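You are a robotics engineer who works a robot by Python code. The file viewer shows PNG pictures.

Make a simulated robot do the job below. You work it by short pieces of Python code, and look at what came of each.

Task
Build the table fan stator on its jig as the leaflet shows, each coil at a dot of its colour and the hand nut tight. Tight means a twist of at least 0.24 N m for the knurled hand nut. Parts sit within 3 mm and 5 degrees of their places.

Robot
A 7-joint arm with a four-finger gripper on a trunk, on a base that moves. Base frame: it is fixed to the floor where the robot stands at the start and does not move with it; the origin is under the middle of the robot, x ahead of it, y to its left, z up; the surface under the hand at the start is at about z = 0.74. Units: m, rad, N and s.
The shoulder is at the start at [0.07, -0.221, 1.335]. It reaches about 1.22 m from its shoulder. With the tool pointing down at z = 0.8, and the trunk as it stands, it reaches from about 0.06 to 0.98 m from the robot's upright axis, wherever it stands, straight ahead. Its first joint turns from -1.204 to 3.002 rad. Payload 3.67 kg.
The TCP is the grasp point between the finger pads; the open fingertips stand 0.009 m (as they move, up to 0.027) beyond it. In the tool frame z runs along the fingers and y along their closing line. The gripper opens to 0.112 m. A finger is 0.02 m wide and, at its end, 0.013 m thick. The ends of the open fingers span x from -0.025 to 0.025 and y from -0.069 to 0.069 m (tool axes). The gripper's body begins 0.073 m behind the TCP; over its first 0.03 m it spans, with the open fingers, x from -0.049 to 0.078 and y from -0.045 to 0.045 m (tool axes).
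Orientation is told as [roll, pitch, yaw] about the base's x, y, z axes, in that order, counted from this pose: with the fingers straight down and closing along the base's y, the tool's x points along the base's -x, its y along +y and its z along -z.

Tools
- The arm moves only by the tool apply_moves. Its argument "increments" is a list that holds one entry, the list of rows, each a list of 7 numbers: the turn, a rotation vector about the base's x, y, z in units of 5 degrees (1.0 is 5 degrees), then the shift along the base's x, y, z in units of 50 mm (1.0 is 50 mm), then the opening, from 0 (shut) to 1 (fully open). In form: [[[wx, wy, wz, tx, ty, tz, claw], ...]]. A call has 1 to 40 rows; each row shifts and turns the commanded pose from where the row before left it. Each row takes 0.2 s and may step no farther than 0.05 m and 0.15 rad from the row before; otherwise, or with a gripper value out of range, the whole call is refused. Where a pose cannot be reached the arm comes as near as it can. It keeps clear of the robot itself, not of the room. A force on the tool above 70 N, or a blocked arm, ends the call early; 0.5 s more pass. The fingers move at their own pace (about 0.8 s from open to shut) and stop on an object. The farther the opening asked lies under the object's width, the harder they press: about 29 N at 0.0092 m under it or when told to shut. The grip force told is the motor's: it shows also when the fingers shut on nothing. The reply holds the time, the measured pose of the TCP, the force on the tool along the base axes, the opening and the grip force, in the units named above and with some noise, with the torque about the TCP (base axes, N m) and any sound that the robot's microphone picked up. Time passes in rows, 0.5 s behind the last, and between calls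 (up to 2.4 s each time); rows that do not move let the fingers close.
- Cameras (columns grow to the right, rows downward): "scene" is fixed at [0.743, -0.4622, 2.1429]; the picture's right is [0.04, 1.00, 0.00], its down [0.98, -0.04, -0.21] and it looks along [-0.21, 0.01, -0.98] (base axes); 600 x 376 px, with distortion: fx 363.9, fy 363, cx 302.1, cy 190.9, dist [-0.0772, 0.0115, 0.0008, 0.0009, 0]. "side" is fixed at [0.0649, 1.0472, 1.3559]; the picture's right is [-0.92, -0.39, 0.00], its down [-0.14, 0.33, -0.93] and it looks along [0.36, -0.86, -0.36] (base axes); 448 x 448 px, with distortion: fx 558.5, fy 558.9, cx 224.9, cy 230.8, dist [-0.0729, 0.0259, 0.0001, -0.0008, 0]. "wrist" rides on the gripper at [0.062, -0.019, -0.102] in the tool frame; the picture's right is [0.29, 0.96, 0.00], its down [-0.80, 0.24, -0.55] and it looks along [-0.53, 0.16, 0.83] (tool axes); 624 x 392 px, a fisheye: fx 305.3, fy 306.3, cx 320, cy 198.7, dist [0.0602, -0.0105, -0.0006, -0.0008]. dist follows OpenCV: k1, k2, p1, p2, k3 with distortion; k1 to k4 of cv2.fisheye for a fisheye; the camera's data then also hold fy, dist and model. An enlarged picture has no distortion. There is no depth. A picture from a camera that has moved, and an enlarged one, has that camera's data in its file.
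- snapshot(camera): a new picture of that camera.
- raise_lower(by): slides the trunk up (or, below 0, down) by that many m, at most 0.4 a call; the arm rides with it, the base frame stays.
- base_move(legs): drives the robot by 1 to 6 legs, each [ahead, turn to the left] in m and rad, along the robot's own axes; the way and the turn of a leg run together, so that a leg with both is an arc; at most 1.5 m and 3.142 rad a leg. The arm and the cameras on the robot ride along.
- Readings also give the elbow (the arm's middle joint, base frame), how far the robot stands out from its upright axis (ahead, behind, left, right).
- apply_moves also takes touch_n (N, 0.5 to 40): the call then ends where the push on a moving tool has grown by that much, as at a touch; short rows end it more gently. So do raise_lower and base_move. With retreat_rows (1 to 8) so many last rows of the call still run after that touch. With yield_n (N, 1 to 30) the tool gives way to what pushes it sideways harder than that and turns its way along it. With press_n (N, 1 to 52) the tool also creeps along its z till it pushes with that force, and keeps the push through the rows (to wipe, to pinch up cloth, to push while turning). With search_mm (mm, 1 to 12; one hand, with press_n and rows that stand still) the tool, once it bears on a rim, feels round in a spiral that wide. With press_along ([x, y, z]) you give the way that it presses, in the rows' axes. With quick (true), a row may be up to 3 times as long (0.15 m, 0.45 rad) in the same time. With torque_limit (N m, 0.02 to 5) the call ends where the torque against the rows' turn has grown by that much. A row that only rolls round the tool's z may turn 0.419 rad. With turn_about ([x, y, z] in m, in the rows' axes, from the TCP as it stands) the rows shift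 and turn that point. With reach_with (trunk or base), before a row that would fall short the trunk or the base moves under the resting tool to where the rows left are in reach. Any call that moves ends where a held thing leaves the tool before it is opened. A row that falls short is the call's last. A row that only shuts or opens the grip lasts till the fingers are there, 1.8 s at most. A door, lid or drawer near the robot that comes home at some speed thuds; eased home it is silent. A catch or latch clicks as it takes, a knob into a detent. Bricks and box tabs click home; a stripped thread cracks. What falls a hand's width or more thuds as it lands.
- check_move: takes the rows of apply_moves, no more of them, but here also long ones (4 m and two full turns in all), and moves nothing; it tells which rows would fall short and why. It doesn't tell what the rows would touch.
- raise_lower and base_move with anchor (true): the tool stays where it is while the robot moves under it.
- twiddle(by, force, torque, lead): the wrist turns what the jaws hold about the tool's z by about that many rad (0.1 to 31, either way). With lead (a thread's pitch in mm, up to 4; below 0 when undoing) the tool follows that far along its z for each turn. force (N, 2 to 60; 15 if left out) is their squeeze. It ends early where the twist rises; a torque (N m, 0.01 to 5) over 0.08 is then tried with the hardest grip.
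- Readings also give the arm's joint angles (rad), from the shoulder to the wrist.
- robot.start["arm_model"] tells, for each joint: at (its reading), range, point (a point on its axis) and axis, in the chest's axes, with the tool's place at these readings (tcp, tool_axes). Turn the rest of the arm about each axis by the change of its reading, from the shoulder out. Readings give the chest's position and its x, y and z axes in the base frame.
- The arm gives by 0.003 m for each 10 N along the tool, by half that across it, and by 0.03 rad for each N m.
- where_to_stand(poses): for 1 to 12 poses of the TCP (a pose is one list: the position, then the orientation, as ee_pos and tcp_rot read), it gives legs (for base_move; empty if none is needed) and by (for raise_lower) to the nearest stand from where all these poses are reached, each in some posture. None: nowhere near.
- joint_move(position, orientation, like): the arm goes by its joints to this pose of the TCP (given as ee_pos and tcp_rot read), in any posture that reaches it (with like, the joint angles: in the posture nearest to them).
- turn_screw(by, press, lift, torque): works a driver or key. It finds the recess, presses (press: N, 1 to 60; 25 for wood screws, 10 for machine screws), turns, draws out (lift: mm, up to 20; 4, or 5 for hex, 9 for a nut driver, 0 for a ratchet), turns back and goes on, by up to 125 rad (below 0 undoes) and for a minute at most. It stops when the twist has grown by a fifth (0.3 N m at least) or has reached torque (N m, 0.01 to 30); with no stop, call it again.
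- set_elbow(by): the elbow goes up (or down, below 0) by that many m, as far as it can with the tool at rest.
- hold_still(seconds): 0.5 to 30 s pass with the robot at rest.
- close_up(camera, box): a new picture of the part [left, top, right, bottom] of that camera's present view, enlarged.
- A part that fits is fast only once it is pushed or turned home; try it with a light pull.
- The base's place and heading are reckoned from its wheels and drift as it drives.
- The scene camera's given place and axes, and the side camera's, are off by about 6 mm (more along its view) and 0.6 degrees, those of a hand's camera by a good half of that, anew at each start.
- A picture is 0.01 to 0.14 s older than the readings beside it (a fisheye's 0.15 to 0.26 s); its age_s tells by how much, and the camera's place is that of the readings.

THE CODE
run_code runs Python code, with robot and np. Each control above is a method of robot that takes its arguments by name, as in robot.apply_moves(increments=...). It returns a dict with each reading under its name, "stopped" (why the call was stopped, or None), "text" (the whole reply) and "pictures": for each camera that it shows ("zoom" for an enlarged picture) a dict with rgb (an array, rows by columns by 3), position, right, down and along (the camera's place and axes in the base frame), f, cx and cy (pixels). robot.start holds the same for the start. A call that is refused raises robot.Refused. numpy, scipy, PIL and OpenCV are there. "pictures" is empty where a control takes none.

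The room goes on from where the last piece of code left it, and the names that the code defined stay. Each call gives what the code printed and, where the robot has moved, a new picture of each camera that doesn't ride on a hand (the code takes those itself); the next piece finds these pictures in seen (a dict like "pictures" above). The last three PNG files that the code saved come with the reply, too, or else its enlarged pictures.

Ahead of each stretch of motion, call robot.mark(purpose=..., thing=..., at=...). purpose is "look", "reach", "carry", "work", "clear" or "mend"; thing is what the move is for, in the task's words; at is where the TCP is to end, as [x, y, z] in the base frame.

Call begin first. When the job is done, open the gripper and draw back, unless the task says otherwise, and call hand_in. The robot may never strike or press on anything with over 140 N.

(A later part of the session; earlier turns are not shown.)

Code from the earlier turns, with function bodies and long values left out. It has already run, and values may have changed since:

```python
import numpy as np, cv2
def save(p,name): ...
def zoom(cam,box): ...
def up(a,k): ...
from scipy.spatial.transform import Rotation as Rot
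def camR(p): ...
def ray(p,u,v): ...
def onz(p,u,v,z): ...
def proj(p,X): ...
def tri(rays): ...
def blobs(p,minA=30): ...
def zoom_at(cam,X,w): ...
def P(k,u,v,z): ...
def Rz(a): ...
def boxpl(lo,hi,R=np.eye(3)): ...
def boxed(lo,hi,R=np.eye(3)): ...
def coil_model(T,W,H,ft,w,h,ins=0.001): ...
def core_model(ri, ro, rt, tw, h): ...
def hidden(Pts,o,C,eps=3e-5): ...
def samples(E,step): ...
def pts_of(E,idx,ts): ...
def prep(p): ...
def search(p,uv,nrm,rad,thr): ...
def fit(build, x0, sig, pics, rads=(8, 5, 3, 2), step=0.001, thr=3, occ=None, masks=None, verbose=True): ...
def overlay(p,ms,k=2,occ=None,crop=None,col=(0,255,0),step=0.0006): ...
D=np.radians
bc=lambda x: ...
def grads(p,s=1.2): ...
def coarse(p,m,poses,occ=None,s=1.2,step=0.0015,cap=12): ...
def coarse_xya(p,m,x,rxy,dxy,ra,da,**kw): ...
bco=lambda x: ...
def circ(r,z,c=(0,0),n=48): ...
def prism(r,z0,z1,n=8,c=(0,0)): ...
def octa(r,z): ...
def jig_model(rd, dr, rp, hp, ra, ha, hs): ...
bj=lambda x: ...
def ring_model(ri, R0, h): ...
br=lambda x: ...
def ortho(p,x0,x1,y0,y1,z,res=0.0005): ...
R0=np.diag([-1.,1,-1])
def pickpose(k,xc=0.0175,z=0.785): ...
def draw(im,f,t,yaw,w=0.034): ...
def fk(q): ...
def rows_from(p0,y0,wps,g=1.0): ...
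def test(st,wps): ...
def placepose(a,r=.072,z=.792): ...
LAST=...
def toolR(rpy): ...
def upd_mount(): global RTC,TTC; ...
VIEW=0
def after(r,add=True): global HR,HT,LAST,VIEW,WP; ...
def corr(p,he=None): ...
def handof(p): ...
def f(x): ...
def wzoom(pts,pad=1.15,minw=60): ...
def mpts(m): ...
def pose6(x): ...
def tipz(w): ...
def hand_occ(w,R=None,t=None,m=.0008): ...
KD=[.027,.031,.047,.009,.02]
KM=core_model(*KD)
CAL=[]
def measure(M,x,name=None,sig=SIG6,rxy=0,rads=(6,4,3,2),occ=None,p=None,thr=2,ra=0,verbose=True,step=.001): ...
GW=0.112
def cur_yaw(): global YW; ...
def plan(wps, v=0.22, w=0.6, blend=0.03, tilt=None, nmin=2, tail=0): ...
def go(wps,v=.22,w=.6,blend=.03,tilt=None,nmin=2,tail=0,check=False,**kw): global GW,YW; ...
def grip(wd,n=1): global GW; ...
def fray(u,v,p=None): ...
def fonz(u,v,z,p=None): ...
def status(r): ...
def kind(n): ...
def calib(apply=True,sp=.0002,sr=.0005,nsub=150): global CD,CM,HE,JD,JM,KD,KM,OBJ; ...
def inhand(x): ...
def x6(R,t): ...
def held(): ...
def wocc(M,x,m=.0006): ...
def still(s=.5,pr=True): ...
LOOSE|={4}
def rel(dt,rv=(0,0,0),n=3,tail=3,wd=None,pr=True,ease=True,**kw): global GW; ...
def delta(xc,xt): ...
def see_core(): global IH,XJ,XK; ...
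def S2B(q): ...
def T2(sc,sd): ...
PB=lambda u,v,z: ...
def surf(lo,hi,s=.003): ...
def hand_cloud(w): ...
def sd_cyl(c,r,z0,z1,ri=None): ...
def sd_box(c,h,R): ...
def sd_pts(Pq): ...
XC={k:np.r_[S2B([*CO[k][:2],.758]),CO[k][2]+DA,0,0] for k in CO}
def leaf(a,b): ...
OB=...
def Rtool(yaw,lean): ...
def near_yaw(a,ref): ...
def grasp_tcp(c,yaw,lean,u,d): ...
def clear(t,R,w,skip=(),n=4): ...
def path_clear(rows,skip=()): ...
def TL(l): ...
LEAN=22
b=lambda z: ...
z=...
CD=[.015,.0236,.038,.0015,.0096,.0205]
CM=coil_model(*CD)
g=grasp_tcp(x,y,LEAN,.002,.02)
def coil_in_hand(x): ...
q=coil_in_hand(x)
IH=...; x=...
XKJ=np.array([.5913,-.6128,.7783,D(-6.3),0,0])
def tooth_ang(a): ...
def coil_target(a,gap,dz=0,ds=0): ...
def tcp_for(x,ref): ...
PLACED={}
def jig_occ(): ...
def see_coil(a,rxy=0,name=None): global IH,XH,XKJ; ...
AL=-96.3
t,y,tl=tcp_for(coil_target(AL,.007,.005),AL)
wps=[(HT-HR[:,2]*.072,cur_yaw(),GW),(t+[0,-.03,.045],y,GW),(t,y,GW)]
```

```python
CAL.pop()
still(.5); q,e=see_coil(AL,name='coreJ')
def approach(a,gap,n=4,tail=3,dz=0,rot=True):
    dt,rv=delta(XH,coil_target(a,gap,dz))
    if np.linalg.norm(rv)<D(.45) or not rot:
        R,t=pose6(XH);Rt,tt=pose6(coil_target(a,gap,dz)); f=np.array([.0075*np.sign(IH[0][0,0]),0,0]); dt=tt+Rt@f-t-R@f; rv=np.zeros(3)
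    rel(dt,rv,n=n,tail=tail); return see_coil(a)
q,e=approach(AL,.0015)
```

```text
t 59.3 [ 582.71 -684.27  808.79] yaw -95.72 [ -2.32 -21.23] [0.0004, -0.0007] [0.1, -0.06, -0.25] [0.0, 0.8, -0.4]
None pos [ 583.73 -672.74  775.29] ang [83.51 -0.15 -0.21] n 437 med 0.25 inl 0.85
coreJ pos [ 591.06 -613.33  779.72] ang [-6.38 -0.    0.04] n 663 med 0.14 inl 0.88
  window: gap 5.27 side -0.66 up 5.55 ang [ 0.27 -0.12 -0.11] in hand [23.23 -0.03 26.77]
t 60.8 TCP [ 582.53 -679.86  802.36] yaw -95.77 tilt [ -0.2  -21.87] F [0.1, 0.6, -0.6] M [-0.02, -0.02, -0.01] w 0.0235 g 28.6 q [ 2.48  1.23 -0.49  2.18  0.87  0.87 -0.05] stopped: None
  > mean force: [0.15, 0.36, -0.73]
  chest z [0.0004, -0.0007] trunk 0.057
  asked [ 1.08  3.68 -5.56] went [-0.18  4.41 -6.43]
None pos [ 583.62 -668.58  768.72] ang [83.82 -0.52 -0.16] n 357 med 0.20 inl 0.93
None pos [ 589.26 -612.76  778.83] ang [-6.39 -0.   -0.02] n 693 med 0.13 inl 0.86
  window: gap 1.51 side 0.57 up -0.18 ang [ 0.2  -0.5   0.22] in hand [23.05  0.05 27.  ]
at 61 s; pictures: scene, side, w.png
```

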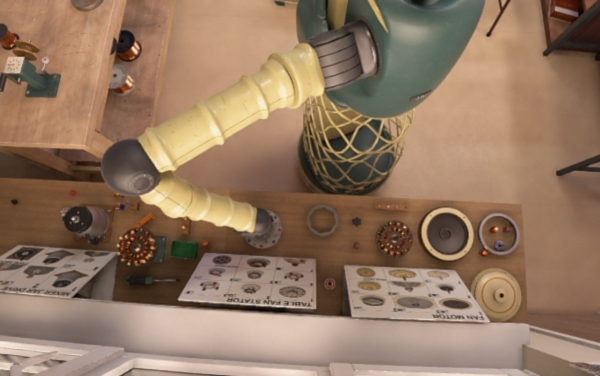

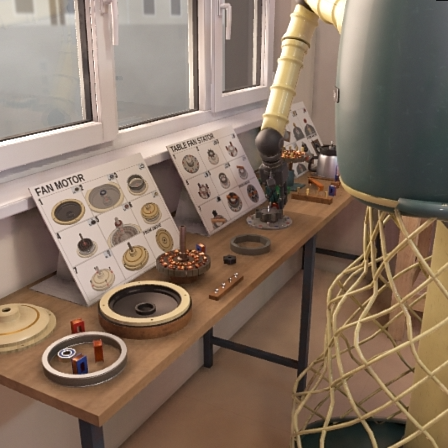

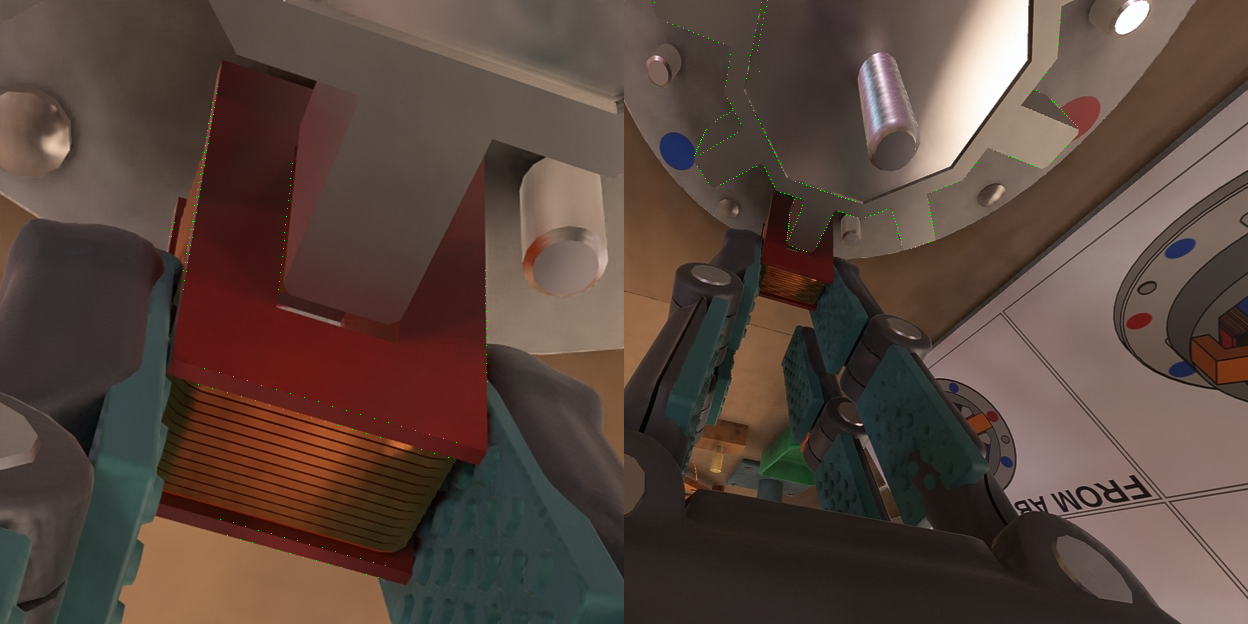

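```python
def tiles(pts,w=150,maxn=4):
    uv=proj(corr(WP),pts); uv=uv[(uv[:,0]>2)&(uv[:,0]<621)&(uv[:,1]>2)&(uv[:,1]<389)]; lo=uv.min(0)-4;hi=uv.max(0)+4; out=[]
    n=np.maximum(1,np.ceil((hi-lo)/w)).astype(int)
    for i in range(n[0]):
        for j in range(n[1]):
            c=lo+(np.array([i,j])+.5)*(hi-lo)/n; c=np.clip(c,w/2,[624-w/2,392-w/2])
            if (abs(uv-c).max(1)<w/2).sum()>5: p=corr(zoom('wrist',[c[0]-w/2,c[1]-w/2,c[0]+w/2,c[1]+w/2])); p['view']=VIEW; out.append(p)
    return out
def see_coil(a,rxy=0,name=None,free=False):
    global XKJ,IH,XH,PICS
    ho=hand_occ(LAST['grip_width'])
    if rxy: XKJ=measure(KM,[*XKJ[:4],0,0],None,occ=wocc(CM,held(),.001)+jig_occ(),rxy=rxy,sig=[.01,.01,.01,.1,.002,.002],step=.0005,rads=(8,5,3,2),verbose=False)
    else: XKJ=measure(KM,[*XKJ[:4],0,0],None,occ=wocc(CM,held(),.001)+jig_occ(),sig=[.01,.01,.01,.1,.002,.002],step=.0007,rads=(8,5,3,2),verbose=False)
    pc_=wzoom(mpts((*CM,*pose6(held()))),pad=1.25); PICS=[pc_]+tiles(mpts((*KM,*pose6(XKJ))),170)
    oc=ho+wocc(CM,held(),.0003)+jig_occ()
    XKJ=fit(lambda x:(*KM,*pose6(x)),[*XKJ[:4],0,0],[.01,.01,.01,.1,.003,.003],PICS,rads=(7,4,3,2),thr=1.2,occ=[oc]*len(PICS),step=.0007,verbose=False); l1=fit.last
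    XH=fit(lambda x:(*CM,*pose6(x)),held(),[.003,.003,.003,.05,.05,.05],[pc_],rads=(8,5,3,2),thr=1.0,occ=[hand_occ(LAST['grip_width']+.0012,m=.0003)+wocc(KM,XKJ,.0004)+jig_occ()],step=.0004,verbose=False); l2=fit.last; IH=inhand(XH)
    print('  core',(XKJ[:3]*1e3).round(2),np.degrees(XKJ[3:]).round(2),'n %d med %.2f inl %.2f | coil n %d med %.2f inl %.2f'%(len(l1['r']),np.median(abs(l1['r'])),l1['inl'],len(l2['r']),np.median(abs(l2['r'])),l2['inl']))
    A=tooth_ang(a); Rk,tk=pose6(XKJ); Rt=Rk@Rz(A-XKJ[3]); R,t=pose6(XH); s=1 if IH[0][0,0]>0 else -1
    q=Rt.T@(t+R@[s*.0075,0,0]-tk)-[KD[2],0,-.01]; e=Rot.from_matrix(Rt.T@R@Rz(np.pi*(s>0))).as_rotvec()
    print('  window: gap %.2f side %.2f up %.2f'%tuple(q*1e3),'ang',np.degrees(e).round(2),'in hand',(IH[1]*1e3).round(2))
    im=overlay(pc_,[(*CM,*pose6(XH))],k=1,occ=wocc(KM,XKJ,0),step=.001); im=overlay({**pc_,'rgb':im},[(*KM,*pose6(XKJ))],k=1,occ=oc,step=.001,col=(255,255,0)); save(im,'w.png'); return q,e
for i in range(2): see_coil(AL)
still(.5); see_coil(AL)
still(.5); q,e=see_coil(AL)
```

```text
core [ 589.33 -612.77  778.89] [-6.41  0.03  0.05] n 708 med 0.19 inl 0.83 | coil n 519 med 0.26 inl 0.89
  window: gap 1.48 side 0.50 up -0.24 ang [ 0.3  -0.45  0.09] in hand [23.1   0.   27.01]
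  core [ 589.34 -612.77  778.86] [-6.4  -0.02  0.02] n 711 med 0.16 inl 0.84 | coil n 519 med 0.26 inl 0.90
  window: gap 1.40 side 0.49 up -0.12 ang [ 0.28 -0.43  0.1 ] in hand [23.12  0.02 26.87]
t 61.3 [ 582.63 -679.87  802.47] yaw -95.76 [ -2.34 -21.22] [0.0004, -0.0007] [0.13, -0.08, -0.18] [0.1, 0.4, -0.8]
  core [ 589.5  -612.75  778.9 ] [-6.39  0.01  0.  ] n 710 med 0.16 inl 0.83 | coil n 520 med 0.25 inl 0.90
  window: gap 1.50 side 0.42 up -0.10 ang [ 0.26 -0.49  0.1 ] in hand [23.09  0.02 26.96]
t 61.8 [ 582.53 -679.87  802.47] yaw -95.76 [ -2.34 -21.22] [0.0004, -0.0007] [0.12, 0.24, -0.62] [-0.3, 0.6, -0.5]
  core [ 589.41 -612.74  778.88] [-6.39 -0.01 -0.  ] n 713 med 0.16 inl 0.83 | coil n 522 med 0.26 inl 0.90
  window: gap 1.46 side 0.42 up -0.02 ang [ 0.25 -0.45  0.1 ] in hand [23.11  0.02 26.87]
at 62 s; pictures: scene, side, w.png
```

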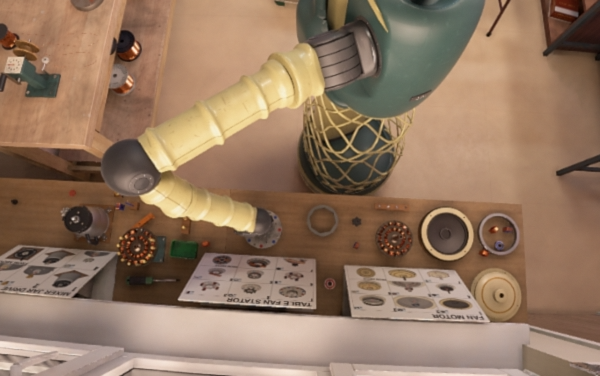

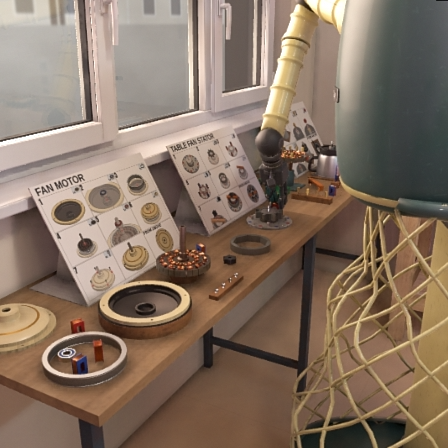

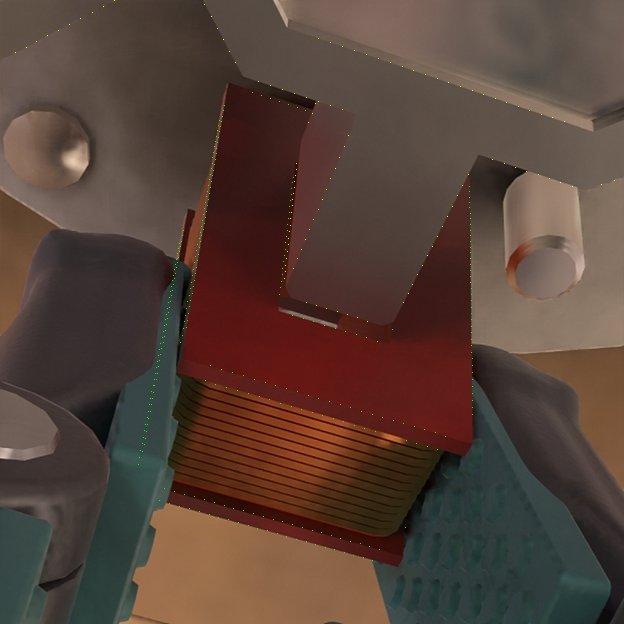

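```python
def slide(a,q,depth=.016,extra=.002,touch=6,up=0):
    R=Rz(tooth_ang(a)); tot=q[0]+depth+extra; g=max(q[0]-.0004,0)
    st=[[-g/2,-q[1]/2,(up-q[2])/2]]*2+[[-.0006,0,0],[-.0009,0,0]]; rest=tot-g-.0015; n=int(np.ceil(rest/.002)); st+=[[-rest/n,0,0]]*n
    h0=HT.copy(); r=robot.apply_moves(increments=[[[0,0,0,*map(float,R@s/.05),GW/.112] for s in st]],touch_n=touch); after(r); status(r); print('  went',(R.T@(HT-h0)*1e3).round(2),'rows',len(st))
    return see_coil(a,rxy=.002)
robot.mark(purpose='work',thing='red coil',at=list(tcp_for(coil_target(AL,-.016),AL)[0]))
q,e=slide(AL,q)
```

```text
t 64.0 TCP [ 584.98 -674.54  801.23] yaw -95.68 tilt [ -0.14 -21.77] F [0.0, 0.1, 1.3] M [0.01, 0.05, 0.01] w 0.0235 g 28.6 q [ 2.47  1.23 -0.46  2.19  0.87  0.89 -0.05] stopped: stopped in row 8: the force on the tool changed by as much as was asked; the commanded pose now lies on the row's line, as far along as the tool got
  > stopped in row 8: the force on the tool changed by as much as was asked; the commanded pose now lies on the row's line, as far along as the tool got
  chest z [0.0003, -0.0007] trunk 0.056
  went [-5.57  1.84 -1.24] rows 13
  core [ 591.32 -614.44  777.57] [-6.28  0.07  0.04] n 688 med 0.14 inl 0.91 | coil n 409 med 0.29 inl 0.91
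  window: gap -5.48 side 0.12 up -0.03 ang [ 0.37 -0.51  0.17] in hand [23.02  0.05 27.06]
at 64 s; pictures: scene, side, w.png
```

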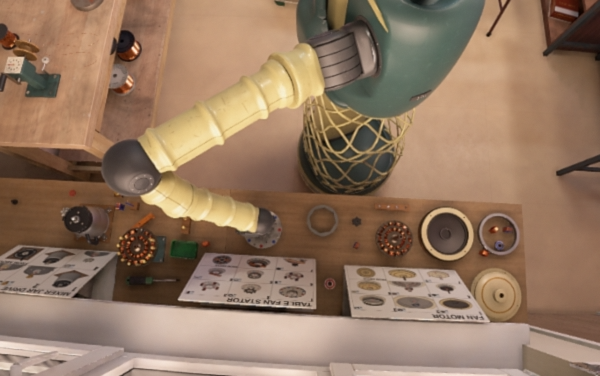

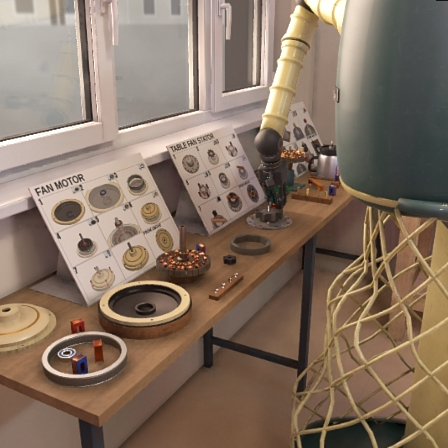

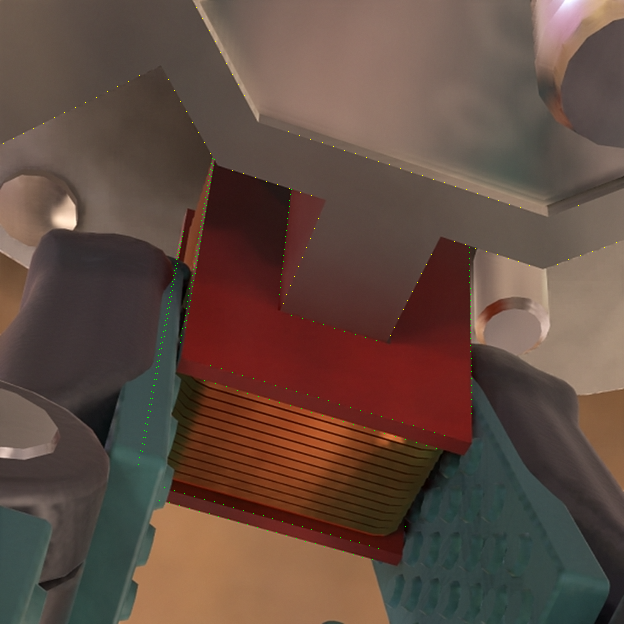

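```python
def push(a,d,touch,step=.0015,**kw):
    R=Rz(tooth_ang(a)); n=int(np.ceil(d/step)); h0=HT.copy()
    r=robot.apply_moves(increments=[[[0,0,0,*map(float,R@[-d/n,0,0]/.05),GW/.112]]*n],touch_n=touch,**kw); after(r); status(r); print('  went',(R.T@(HT-h0)*1e3).round(2),'rows',n,'F',(R.T@r['wrist_force']).round(1))
push(AL,.0105+.003,15); q,e=see_coil(AL,rxy=.002)
```

```text
t 66.1 TCP [ 586.9  -663.5   802.44] yaw -95.76 tilt [ -0.14 -22.14] F [-0.6, -7.3, 2.7] M [-0.09, 0.01, 0.01] w 0.0235 g 29.0 q [ 2.45  1.25 -0.42  2.2   0.88  0.93 -0.05] stopped: None
  chest z [0.0002, -0.0011] trunk 0.056
  went [-11.18   0.7    1.21] rows 9 F [7.3 0.2 2.7]
  core [ 591.76 -614.04  778.29] [-6.06 -0.1   0.01] n 604 med 0.09 inl 0.90 | coil n 260 med 0.49 inl 0.91
  window: gap -16.50 side 0.08 up 0.73 ang [ 0.09 -0.53 -0.25] in hand [23.29 -0.22 26.46]
at 66 s; pictures: scene, side, w.png
```

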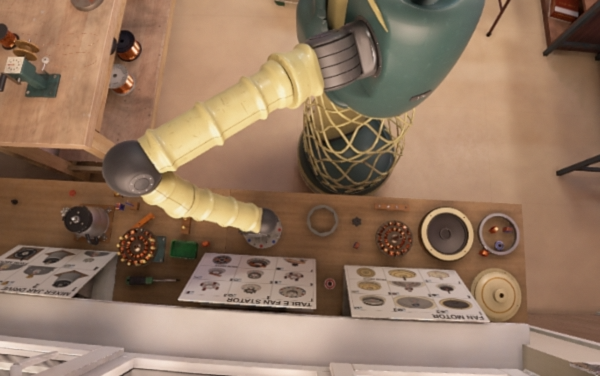

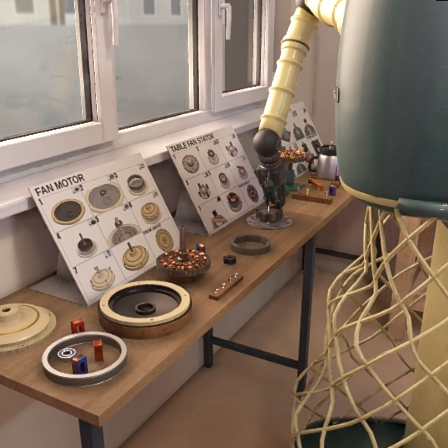

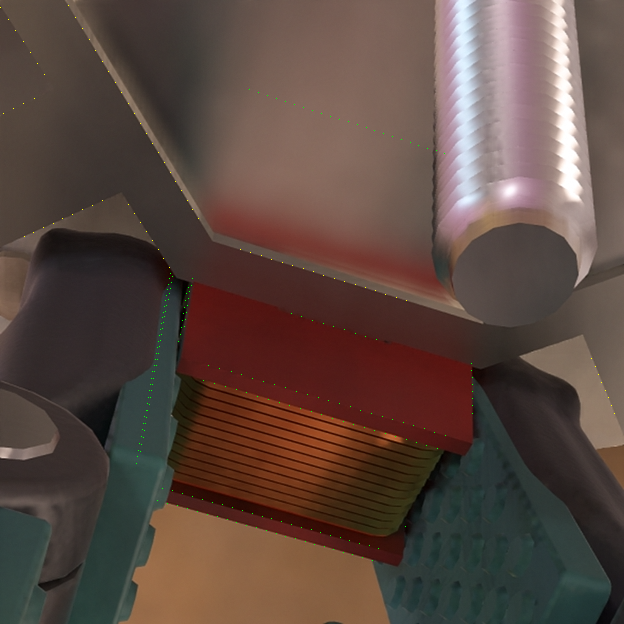

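```python
R=Rz(tooth_ang(AL)); r=rel(R@[.0042,0,0],n=3,tail=2); print(R.T@r['mean force']); q,e=see_coil(AL)
```

```text
t 67.1 TCP [ 586.99 -664.56  802.74] yaw -95.72 tilt [ -0.15 -21.78] F [-0.2, -0.3, 1.6] M [0.02, -0.02, 0.0] w 0.0235 g 28.6 q [ 2.46  1.24 -0.43  2.19  0.87  0.92 -0.05] stopped: None
  > mean force: [0.22, -0.13, 1.15]
  chest z [0.0004, -0.0006] trunk 0.056
  asked [-0.44 -4.18  0.  ] went [ 0.09 -1.05  0.3 ]
[0.106  0.2325 1.15  ]
  core [ 592.03 -613.85  779.2 ] [-6.07  0.    0.08] n 639 med 0.10 inl 0.90 | coil n 270 med 0.53 inl 0.91
  window: gap -15.18 side 0.18 up 0.07 ang [ 0.61 -0.51  0.31] in hand [23.12  0.01 26.74]
at 67 s; pictures: scene, side, w.png
```

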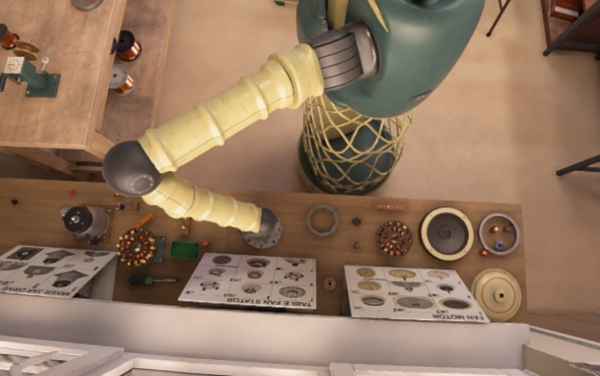

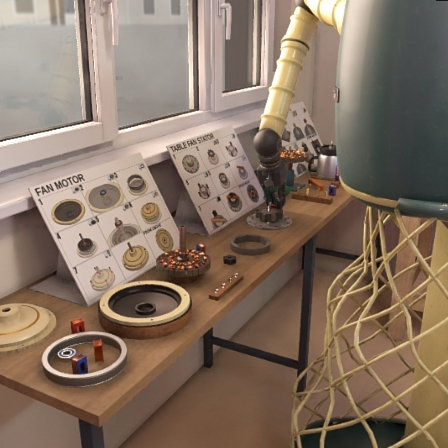

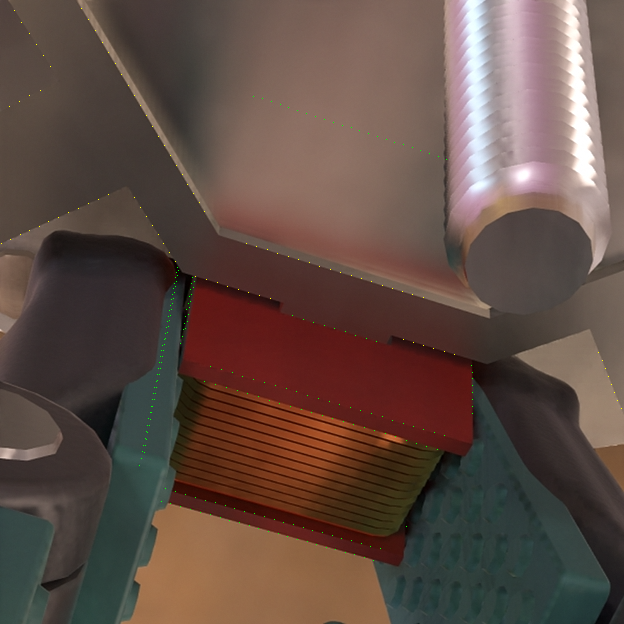

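```python
push(AL,.009,11); q,e=see_coil(AL)
```

```text
t 68.8 TCP [ 586.58 -663.67  802.63] yaw -95.72 tilt [ -0.06 -22.36] F [0.0, -4.6, -1.6] M [-0.11, 0.03, 0.03] w 0.0235 g 29.1 q [ 2.44  1.25 -0.41  2.2   0.87  0.94 -0.04] stopped: stopped in row 6: the force on the tool changed by as much as was asked; the commanded pose now lies on the row's line, as far along as the tool got
  > stopped in row 6: the force on the tool changed by as much as was asked; the commanded pose now lies on the row's line, as far along as the tool got
  chest z [0.001, -0.0029] trunk 0.056
  went [-0.83 -0.5  -0.11] rows 6 F [ 4.6  0.5 -1.6]
  core [ 591.04 -614.17  778.82] [-5.42 -0.23 -0.19] n 606 med 0.11 inl 0.89 | coil n 234 med 0.47 inl 0.92
  window: gap -15.95 side 0.29 up -0.15 ang [-0.1  -0.91 -0.97] in hand [23.02 -0.07 26.96]
at 69 s; pictures: scene, side, w.png
```

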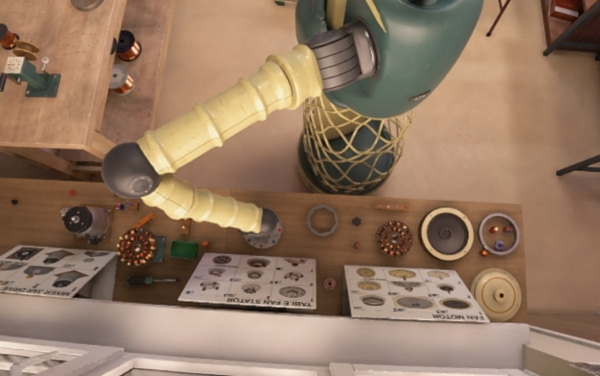

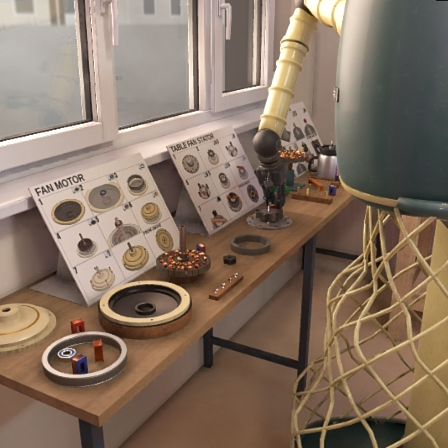

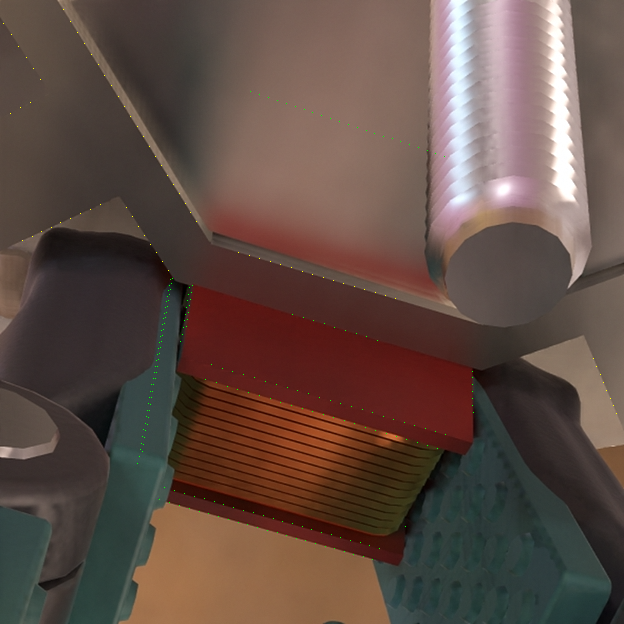

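```python
def release(name,a,w=.028):
    PLACED[name]=coil_target(a,-(KD[2]-KD[1])); x=PLACED[name]; OB['p'+name]=sd_box(x[:3],np.array([.0075,.0118,.019]),Rz(x[3]))
    robot.mark(purpose='clear',thing=('red' if name[0]=='R' else 'blue')+' coil',at=list(HT+[0,0,.05])); grip(w)
    x=measure(CM,XH,sig=[.002,.002,.0003,.02,.02,.02],occ=wocc(KM,XKJ,.0005)+jig_occ()[:2],step=.0005,thr=1.2); print('  moved in hand',((inhand(x)[1]-IH[1])*1e3).round(2))
release('R2',AL)
k='R1'; LEAN=8; U,DP=.0055,.015; y=near_yaw(XC[k][3],-171); g=grasp_tcp(XC[k],y,LEAN,U,DP); hv=g+[0,0,.027]
out=Rz(tooth_ang(AL))[:,0]
wps=[(HT+out*.004+[0,0,.05],cur_yaw(),.030),(g+[0,0,.055],y,.032),(hv,y,.032)]
pcx=path_clear(plan(wps,tilt=TL(LEAN),blend=.02),['jig','pR2']); print(pcx,clear(g,Rtool(y,LEAN),.031,[k])); assert pcx[0]>5
robot.mark(purpose='reach',thing='red coil',at=list(g))
go(wps,v=.12,w=.7,blend=.02,tilt=TL(LEAN),tail=5,check=True)
def see_free(k,rxy=.005):
    x=measure(CM,XC[k],None,rxy=rxy,ra=4,sig=[.01,.01,.01,.1,.003,.003],rads=(10,6,4,3,2),thr=1.5); print('  off',((x[:3]-XC[k][:3])*1e3).round(1)); save(np.hstack([cv2.resize(measure.im,(392,392),interpolation=cv2.INTER_AREA),WP['rgb']]),'w.png'); return x
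x=see_free(k)
```

```text
t 70.2 TCP [ 586.15 -663.24  802.87] yaw -95.68 tilt [ -0.33 -22.19] F [-0.4, -0.4, 1.1] M [0.02, -0.03, 0.01] w 0.028 g 0.0 q [ 2.44  1.25 -0.42  2.19  0.88  0.93 -0.05] stopped: None
  > mean force: [-0.26, -0.56, 1.0]
  chest z [0.0003, -0.0006] trunk 0.056
None pos [ 587.88 -653.14  768.97] ang [85.18 -0.89 -0.39] n 220 med 0.46 inl 0.67
  moved in hand [-0.75  0.97  0.56]
(12.7, 'R1', 14) [(2.3, 'tray'), (17.7, 'leaf'), (33.3, 'rack'), (48.2, 'rpeg')]
t 74.9 TCP [ 623.87 -827.71  818.96] yaw -171.22 tilt [-0.14 -8.24] F [0.3, 0.1, -0.1] M [-0.01, 0.0, 0.01] w 0.0309 g 0.1 q [ 2.61  1.09 -0.82  1.85  2.18  0.35 -0.11] stopped: None
  > mean force: [-0.11, 0.12, -0.02]
  chest z [0.0046, -0.0129] trunk 0.056
  err [ 0.12  0.94 -0.22]
None pos [ 638.25 -825.82  755.67] ang [ 8.67  0.07 -0.05] n 348 med 0.17 inl 0.81
  off [-0.8  0.4 -2.3]
at 75 s; pictures: scene, side, w.png
```

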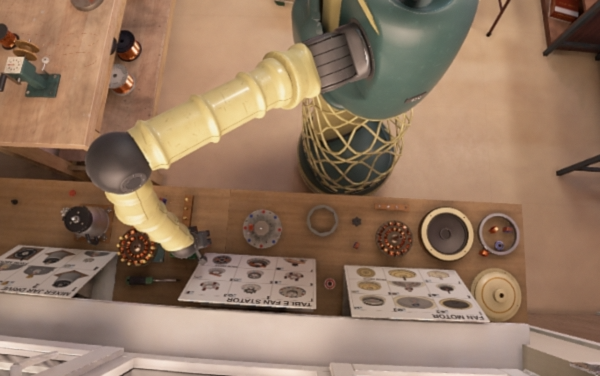

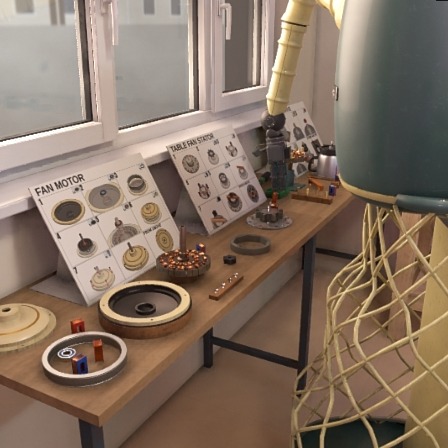

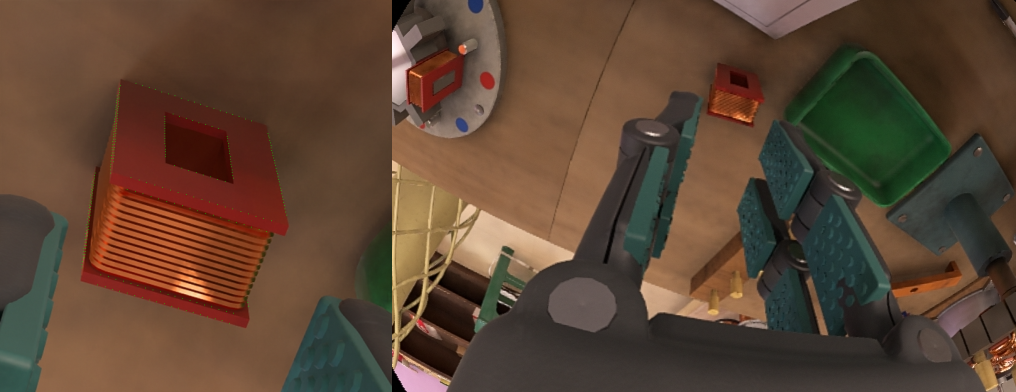

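```python
def pick(k,wd=.031,tol=.0013):
    global IH,XH
    still(.5,False); x=see_free(k); y=near_yaw(x[3],cur_yaw()); g=grasp_tcp(x,y,LEAN,U,DP)
    go([(g,y,wd)],v=.05,tilt=TL(LEAN),tail=3)
    x=measure(CM,x,rxy=.003,thr=1.5); q=coil_in_hand(x); XH=x
    if abs(q[0]-U)<tol and abs(q[1])<.002 and abs(q[2]-DP)<.003: close_on(k)
    else: save(measure.im,'w.png')
def close_on(k):
    global IH,XH
    grip(.012); XH=measure(CM,XH,rxy=.003,sig=[.01,.01,.01,.1,.05,.05],thr=1.5,rads=(10,6,4,3,2)); coil_in_hand(XH); IH=inhand(XH); OB.pop(k,None)
    print('  coil x in hand',IH[0][:,0]); save(np.hstack([cv2.resize(measure.im,(392,392),interpolation=cv2.INTER_AREA),WP['rgb']]),'w.png')
pick('R1',wd=.032)
```

```text
None pos [ 637.79 -825.73  757.43] ang [ 8.66  0.09 -0.05] n 352 med 0.14 inl 0.84
  off [-1.3  0.5 -0.6]
t 77.8 TCP [ 621.49 -828.13  792.66] yaw -171.28 tilt [-0.12 -7.7 ] F [0.4, -0.3, -0.1] M [-0.01, -0.02, 0.02] w 0.0309 g 0.1 q [ 2.54  1.12 -0.76  1.83  2.13  0.31 -0.06] stopped: None
  > mean force: [-0.26, 0.14, 0.12]
  chest z [0.0055, -0.0153] trunk 0.056
  err [-0.97 -0.07  1.05]
None pos [ 637.25 -825.22  759.57] ang [ 8.6   0.04 -0.19] n 308 med 0.28 inl 0.83
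  tip u 5.15 side 0.42 depth 15.98
t 79.0 TCP [ 620.96 -826.55  790.68] yaw -171.31 tilt [ 0.12 -7.88] F [-0.7, 0.7, 0.2] M [-0.01, 0.0, -0.04] w 0.0236 g 29.0 q [ 2.53  1.12 -0.75  1.82  2.13  0.32 -0.06] stopped: None
  > mean force: [-0.05, 0.01, -0.18]
  chest z [0.0044, -0.0124] trunk 0.056
None pos [ 636.48 -824.31  760.29] ang [ 8.25  0.22 -0.11] n 172 med 0.16 inl 0.70
  tip u 5.38 side -0.11 depth 18.75
  coil x in hand [ 0.9902  0.0078 -0.1396]
at 79 s; pictures: scene, side, w.png
```

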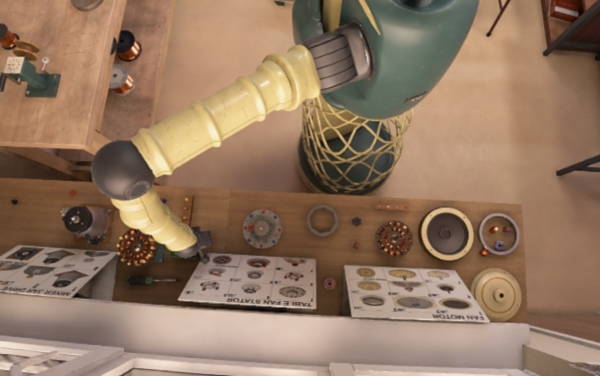

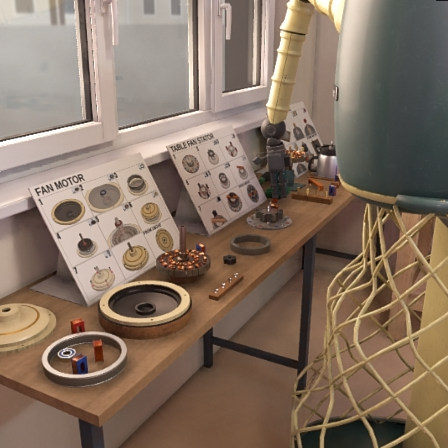

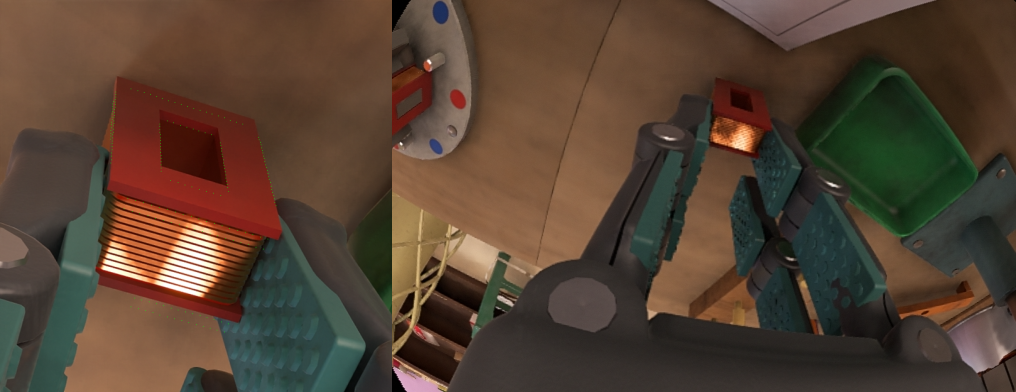

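```python
def find_in_hand(rng=.004,extra=[]):
    global IH,XH
    IH=(IH[0],IH[1]*[1,0,1]); x=held(); R,t=pose6(x); p=wzoom(mpts((*CM,R,t)),pad=1.4); oc=hand_occ(LAST['grip_width']+.0012,m=.0003)+extra
    G=[t+HR@[a,0,b] for a in np.arange(-rng,rng,.0002) for b in np.arange(-rng,rng,.0003)]
    sc=coarse(p,(*CM,R,t),[(R,g) for g in G],occ=oc,s=1.5,cap=6); x[:3]=G[sc.argmax()]
    XH=fit(lambda x:(*CM,*pose6(x)),x,[.003,.003,.003,.05,.05,.05],[p],rads=(6,4,3,2),thr=1.0,occ=[oc],step=.0004); IH=inhand(XH); coil_in_hand(XH)
    print('  in hand',(IH[1]*1e3).round(2),IH[0][:,0]); return overlay(p,[(*CM,*pose6(XH))],k=1,step=.001)
def close_on(k):
    global IH,XH
    IH=inhand(XH); grip(.012); im=find_in_hand(); OB.pop(k,None); save(np.hstack([cv2.resize(im,(392,392),interpolation=cv2.INTER_AREA),WP['rgb']]),'w.png')
find_in_hand(); assert fit.last['inl']>.75
AL=-186.3; t,y,tl=tcp_for(coil_target(AL,.007,.005),AL)
wps=[(HT+[0,0,.04],cur_yaw(),GW),(t+[-.012,-.06,.025],y,GW),(t,y,GW)]
print(t,y,np.degrees(tl),path_clear(plan(wps,tilt=tl),['tray']))
robot.mark(purpose='carry',thing='red coil',at=list(tcp_for(coil_target(AL,-.016),AL)[0]))
go(wps,v=.12,tilt=tl,blend=.025,tail=6,check=True); still(.5,False); q,e=see_coil(AL,.004)
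```

```text
n [(701, 703)] med|r| 0.23 inl 0.87
  tip u 5.32 side -0.07 depth 15.39
  in hand [20.23  0.01 31.28] [ 0.9897  0.0099 -0.1431]
[ 0.5143 -0.6068  0.8077] -184.88133061958962 [ 0.4203 -8.2336 -0.    ] (9.3, 'jig', 8)
t 84.0 TCP [ 515.06 -608.78  807.65] yaw -184.78 tilt [ 0.48 -7.85] F [-0.6, -0.2, 0.0] M [-0.02, -0.01, 0.0] w 0.0236 g 28.7 q [ 2.02  0.67 -0.55  2.27  2.44 -0.28  0.26] stopped: None
  > mean force: [-0.06, 0.15, -0.34]
  chest z [0.0004, -0.0007] trunk 0.056
  err [ 0.79 -1.99 -0.02]
  core [ 589.28 -612.91  778.78] [-5.29  0.05 -0.16] n 653 med 0.17 inl 0.84 | coil n 590 med 0.19 inl 0.86
  window: gap 3.85 side 2.83 up 5.61 ang [ 0.54  0.68 -0.02] in hand [20.21  0.07 31.23]
at 85 s; pictures: scene, side, w.png
```

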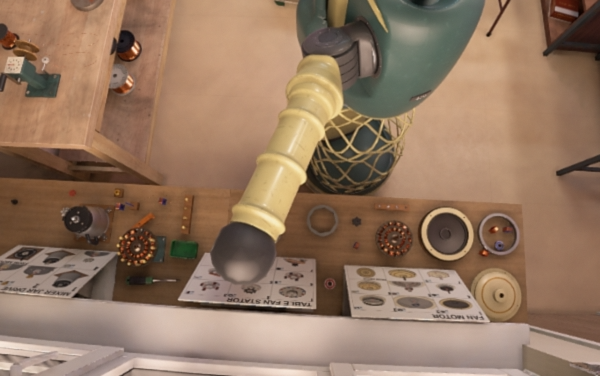

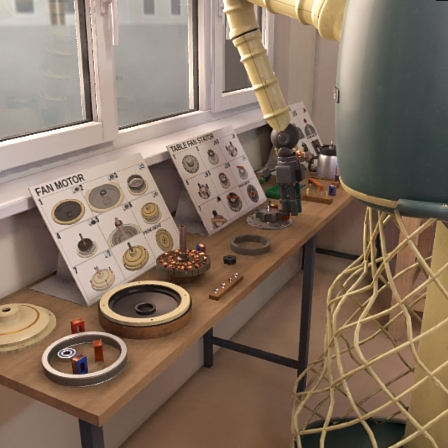

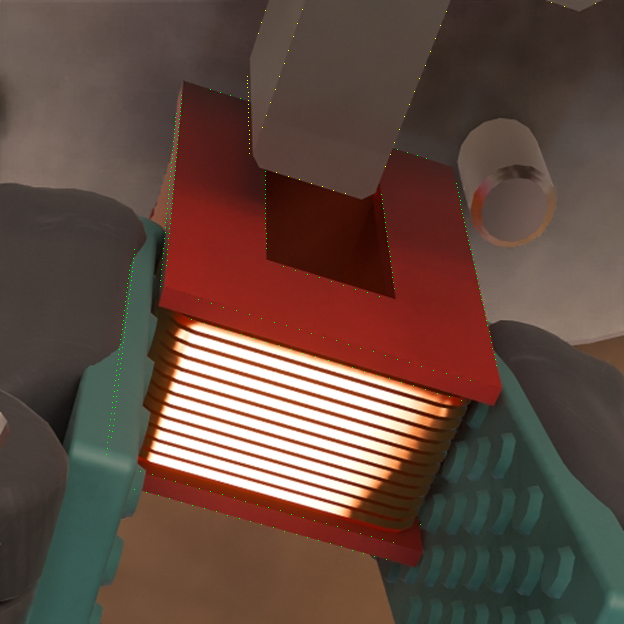

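```python
q,e=approach(AL,.0015,tail=4)
```

```text
t 86.2 TCP [ 519.09 -605.81  802.8 ] yaw -184.62 tilt [-0.13 -9.09] F [-0.1, 0.2, -1.2] M [-0.02, -0.01, 0.0] w 0.0236 g 29.2 q [ 2.02  0.69 -0.53  2.25  2.42 -0.24  0.27] stopped: None
  > mean force: [-0.33, 0.12, -0.49]
  chest z [0.0005, -0.0005] trunk 0.056
  asked [ 3.06  2.26 -5.14] went [ 3.92  2.87 -5.04]
  core [ 590.48 -612.15  778.63] [-5.19  0.12 -0.06] n 665 med 0.19 inl 0.86 | coil n 566 med 0.22 inl 0.85
  window: gap 2.04 side 0.01 up 0.22 ang [ 0.02 -0.51 -0.08] in hand [20.23  0.05 31.12]
at 86 s; pictures: scene, side, w.png
```

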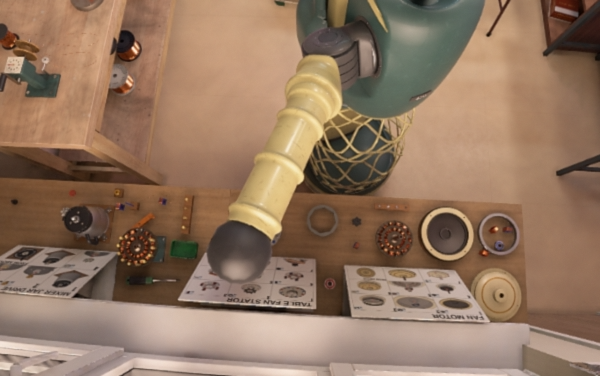

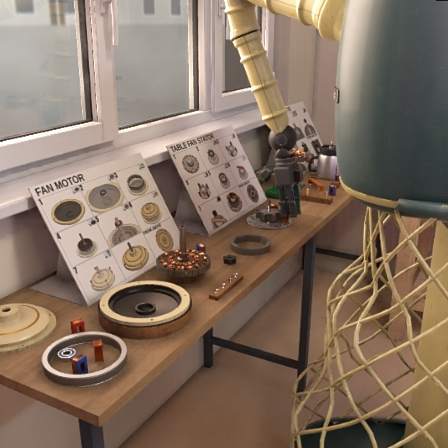

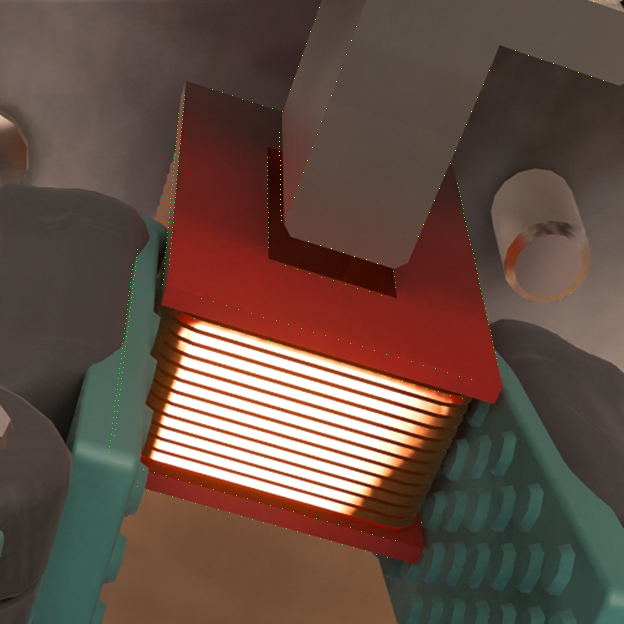

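```python
robot.mark(purpose='work',thing='red coil',at=list(tcp_for(coil_target(AL,-.016),AL)[0]))
q,e=slide(AL,q,extra=.0022,touch=8)
```

```text
t 89.1 TCP [ 537.19 -607.7   803.83] yaw -184.74 tilt [-0.08 -9.33] F [-3.8, 0.8, -0.4] M [0.01, 0.18, -0.01] w 0.0236 g 29.3 q [ 2.05  0.7  -0.52  2.22  2.41 -0.18  0.29] stopped: None
  chest z [0.0, -0.0004] trunk 0.056
  went [-18.2    0.24   1.03] rows 13
  core [ 590.72 -612.65  779.41] [-5.58  0.1   0.19] n 550 med 0.13 inl 0.90 | coil n 296 med 0.56 inl 0.62
  window: gap -16.08 side -0.27 up 0.76 ang [-0.88 -0.84 -0.42] in hand [20.45 -0.35 30.5 ]
at 89 s; pictures: scene, side, w.png
```

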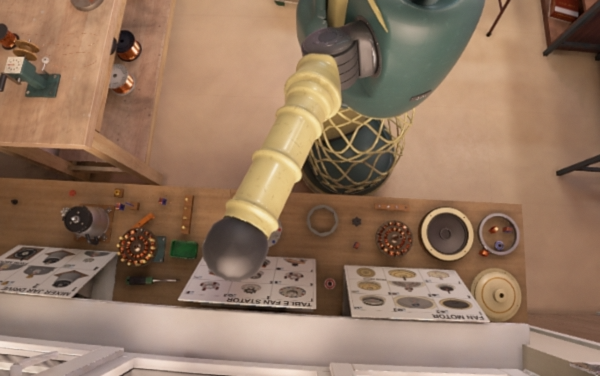

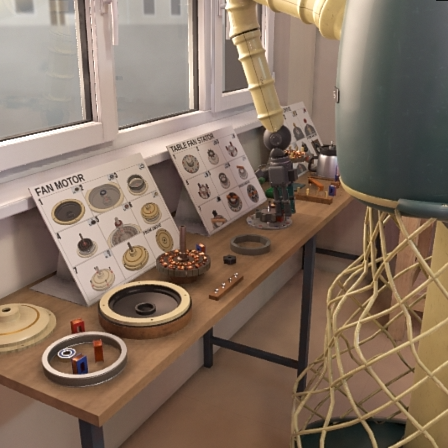

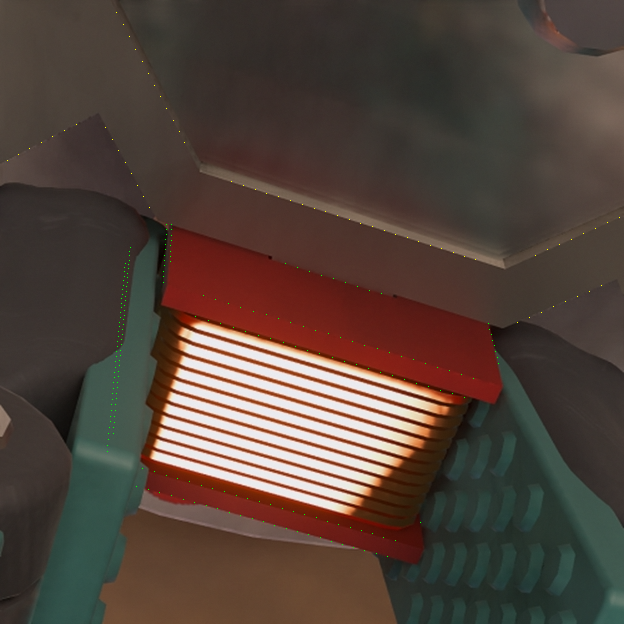

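```python
fs=S2B(P('s5',295,1328,.79)); print(fs, S2B(P('s5',366,1306,.87)),S2B(P('s5',366,1306,.89)))
OB['fanst']=sd_cyl(fs,.072,.74,.80); OB['fanshaft']=sd_cyl(fs,.012,.74,.895)
def release(name,a,w=.028):
    PLACED[name]=coil_target(a,-(KD[2]-KD[1])); x=PLACED[name]; OB['p'+name]=sd_box(x[:3],np.array([.0075,.0118,.019]),Rz(x[3]))
    robot.mark(purpose='clear',thing=('red' if name[0]=='R' else 'blue')+' coil',at=list(HT+[0,0,.05])); grip(w)
release('R1',AL)
k='R3'; LEAN=20; U,DP=.003,.018; y=near_yaw(XC[k][3],-140); g=grasp_tcp(XC[k],y,LEAN,U,DP); hv=g+[0,0,.032]
out=Rz(tooth_ang(AL))[:,0]
wps=[(HT+out*.005+[0,0,.07],cur_yaw(),.032),([.53,-.10,.90],-160,.034),(g+[0,0,.085],y,.034),(hv,y,.034)]
pcx=path_clear(plan(wps,tilt=TL(LEAN),blend=.04),['jig','pR1']); print(pcx,clear(g,Rtool(y,LEAN),.034,[k])); assert pcx[0]>5
robot.mark(purpose='reach',thing='red coil',at=list(g))
go(wps,v=.2,w=.7,blend=.04,tilt=TL(LEAN),tail=5,check=True)
x=see_free(k,.008)
```

```text
[ 0.661  -0.1178  0.79  ] [ 0.6606 -0.1167  0.87  ] [ 0.6619 -0.1222  0.89  ]
t 90.5 TCP [ 537.58 -608.01  803.  ] yaw -184.82 tilt [-0.19 -9.33] F [-0.6, 0.1, 0.0] M [-0.02, -0.01, -0.01] w 0.0273 g 0.1 q [ 2.05  0.7  -0.52  2.22  2.41 -0.18  0.29] stopped: None
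  > mean force: [-0.9, 0.62, 0.87]
  chest z [0.0003, -0.0005] trunk 0.057
(14.9, 'R3', 25) [(8.7, 'rotor'), (17.5, 'B4'), (47.2, 'bowl'), (60.2, 'R4')]
t 97.2 TCP [642.25 271.61 825.02] yaw -140.68 tilt [  0.26 -19.61] F [0.4, 0.3, -0.7] M [-0.02, -0.01, 0.0] w 0.0344 g 0.1 q [ 1.59 -0.24  0.82  1.16  2.25  1.14  0.74] stopped: None
  > mean force: [-0.11, 0.03, -0.18]
  chest z [0.0002, 0.0] trunk 0.057
  err [ 0.95 -1.89  0.12]
None pos [644.13 271.86 755.44] ang [38.92  0.02 -0.08] n 277 med 0.18 inl 0.63
  off [-5.9 -8.8 -2.6]
at 97 s; pictures: scene, side, w.png
```

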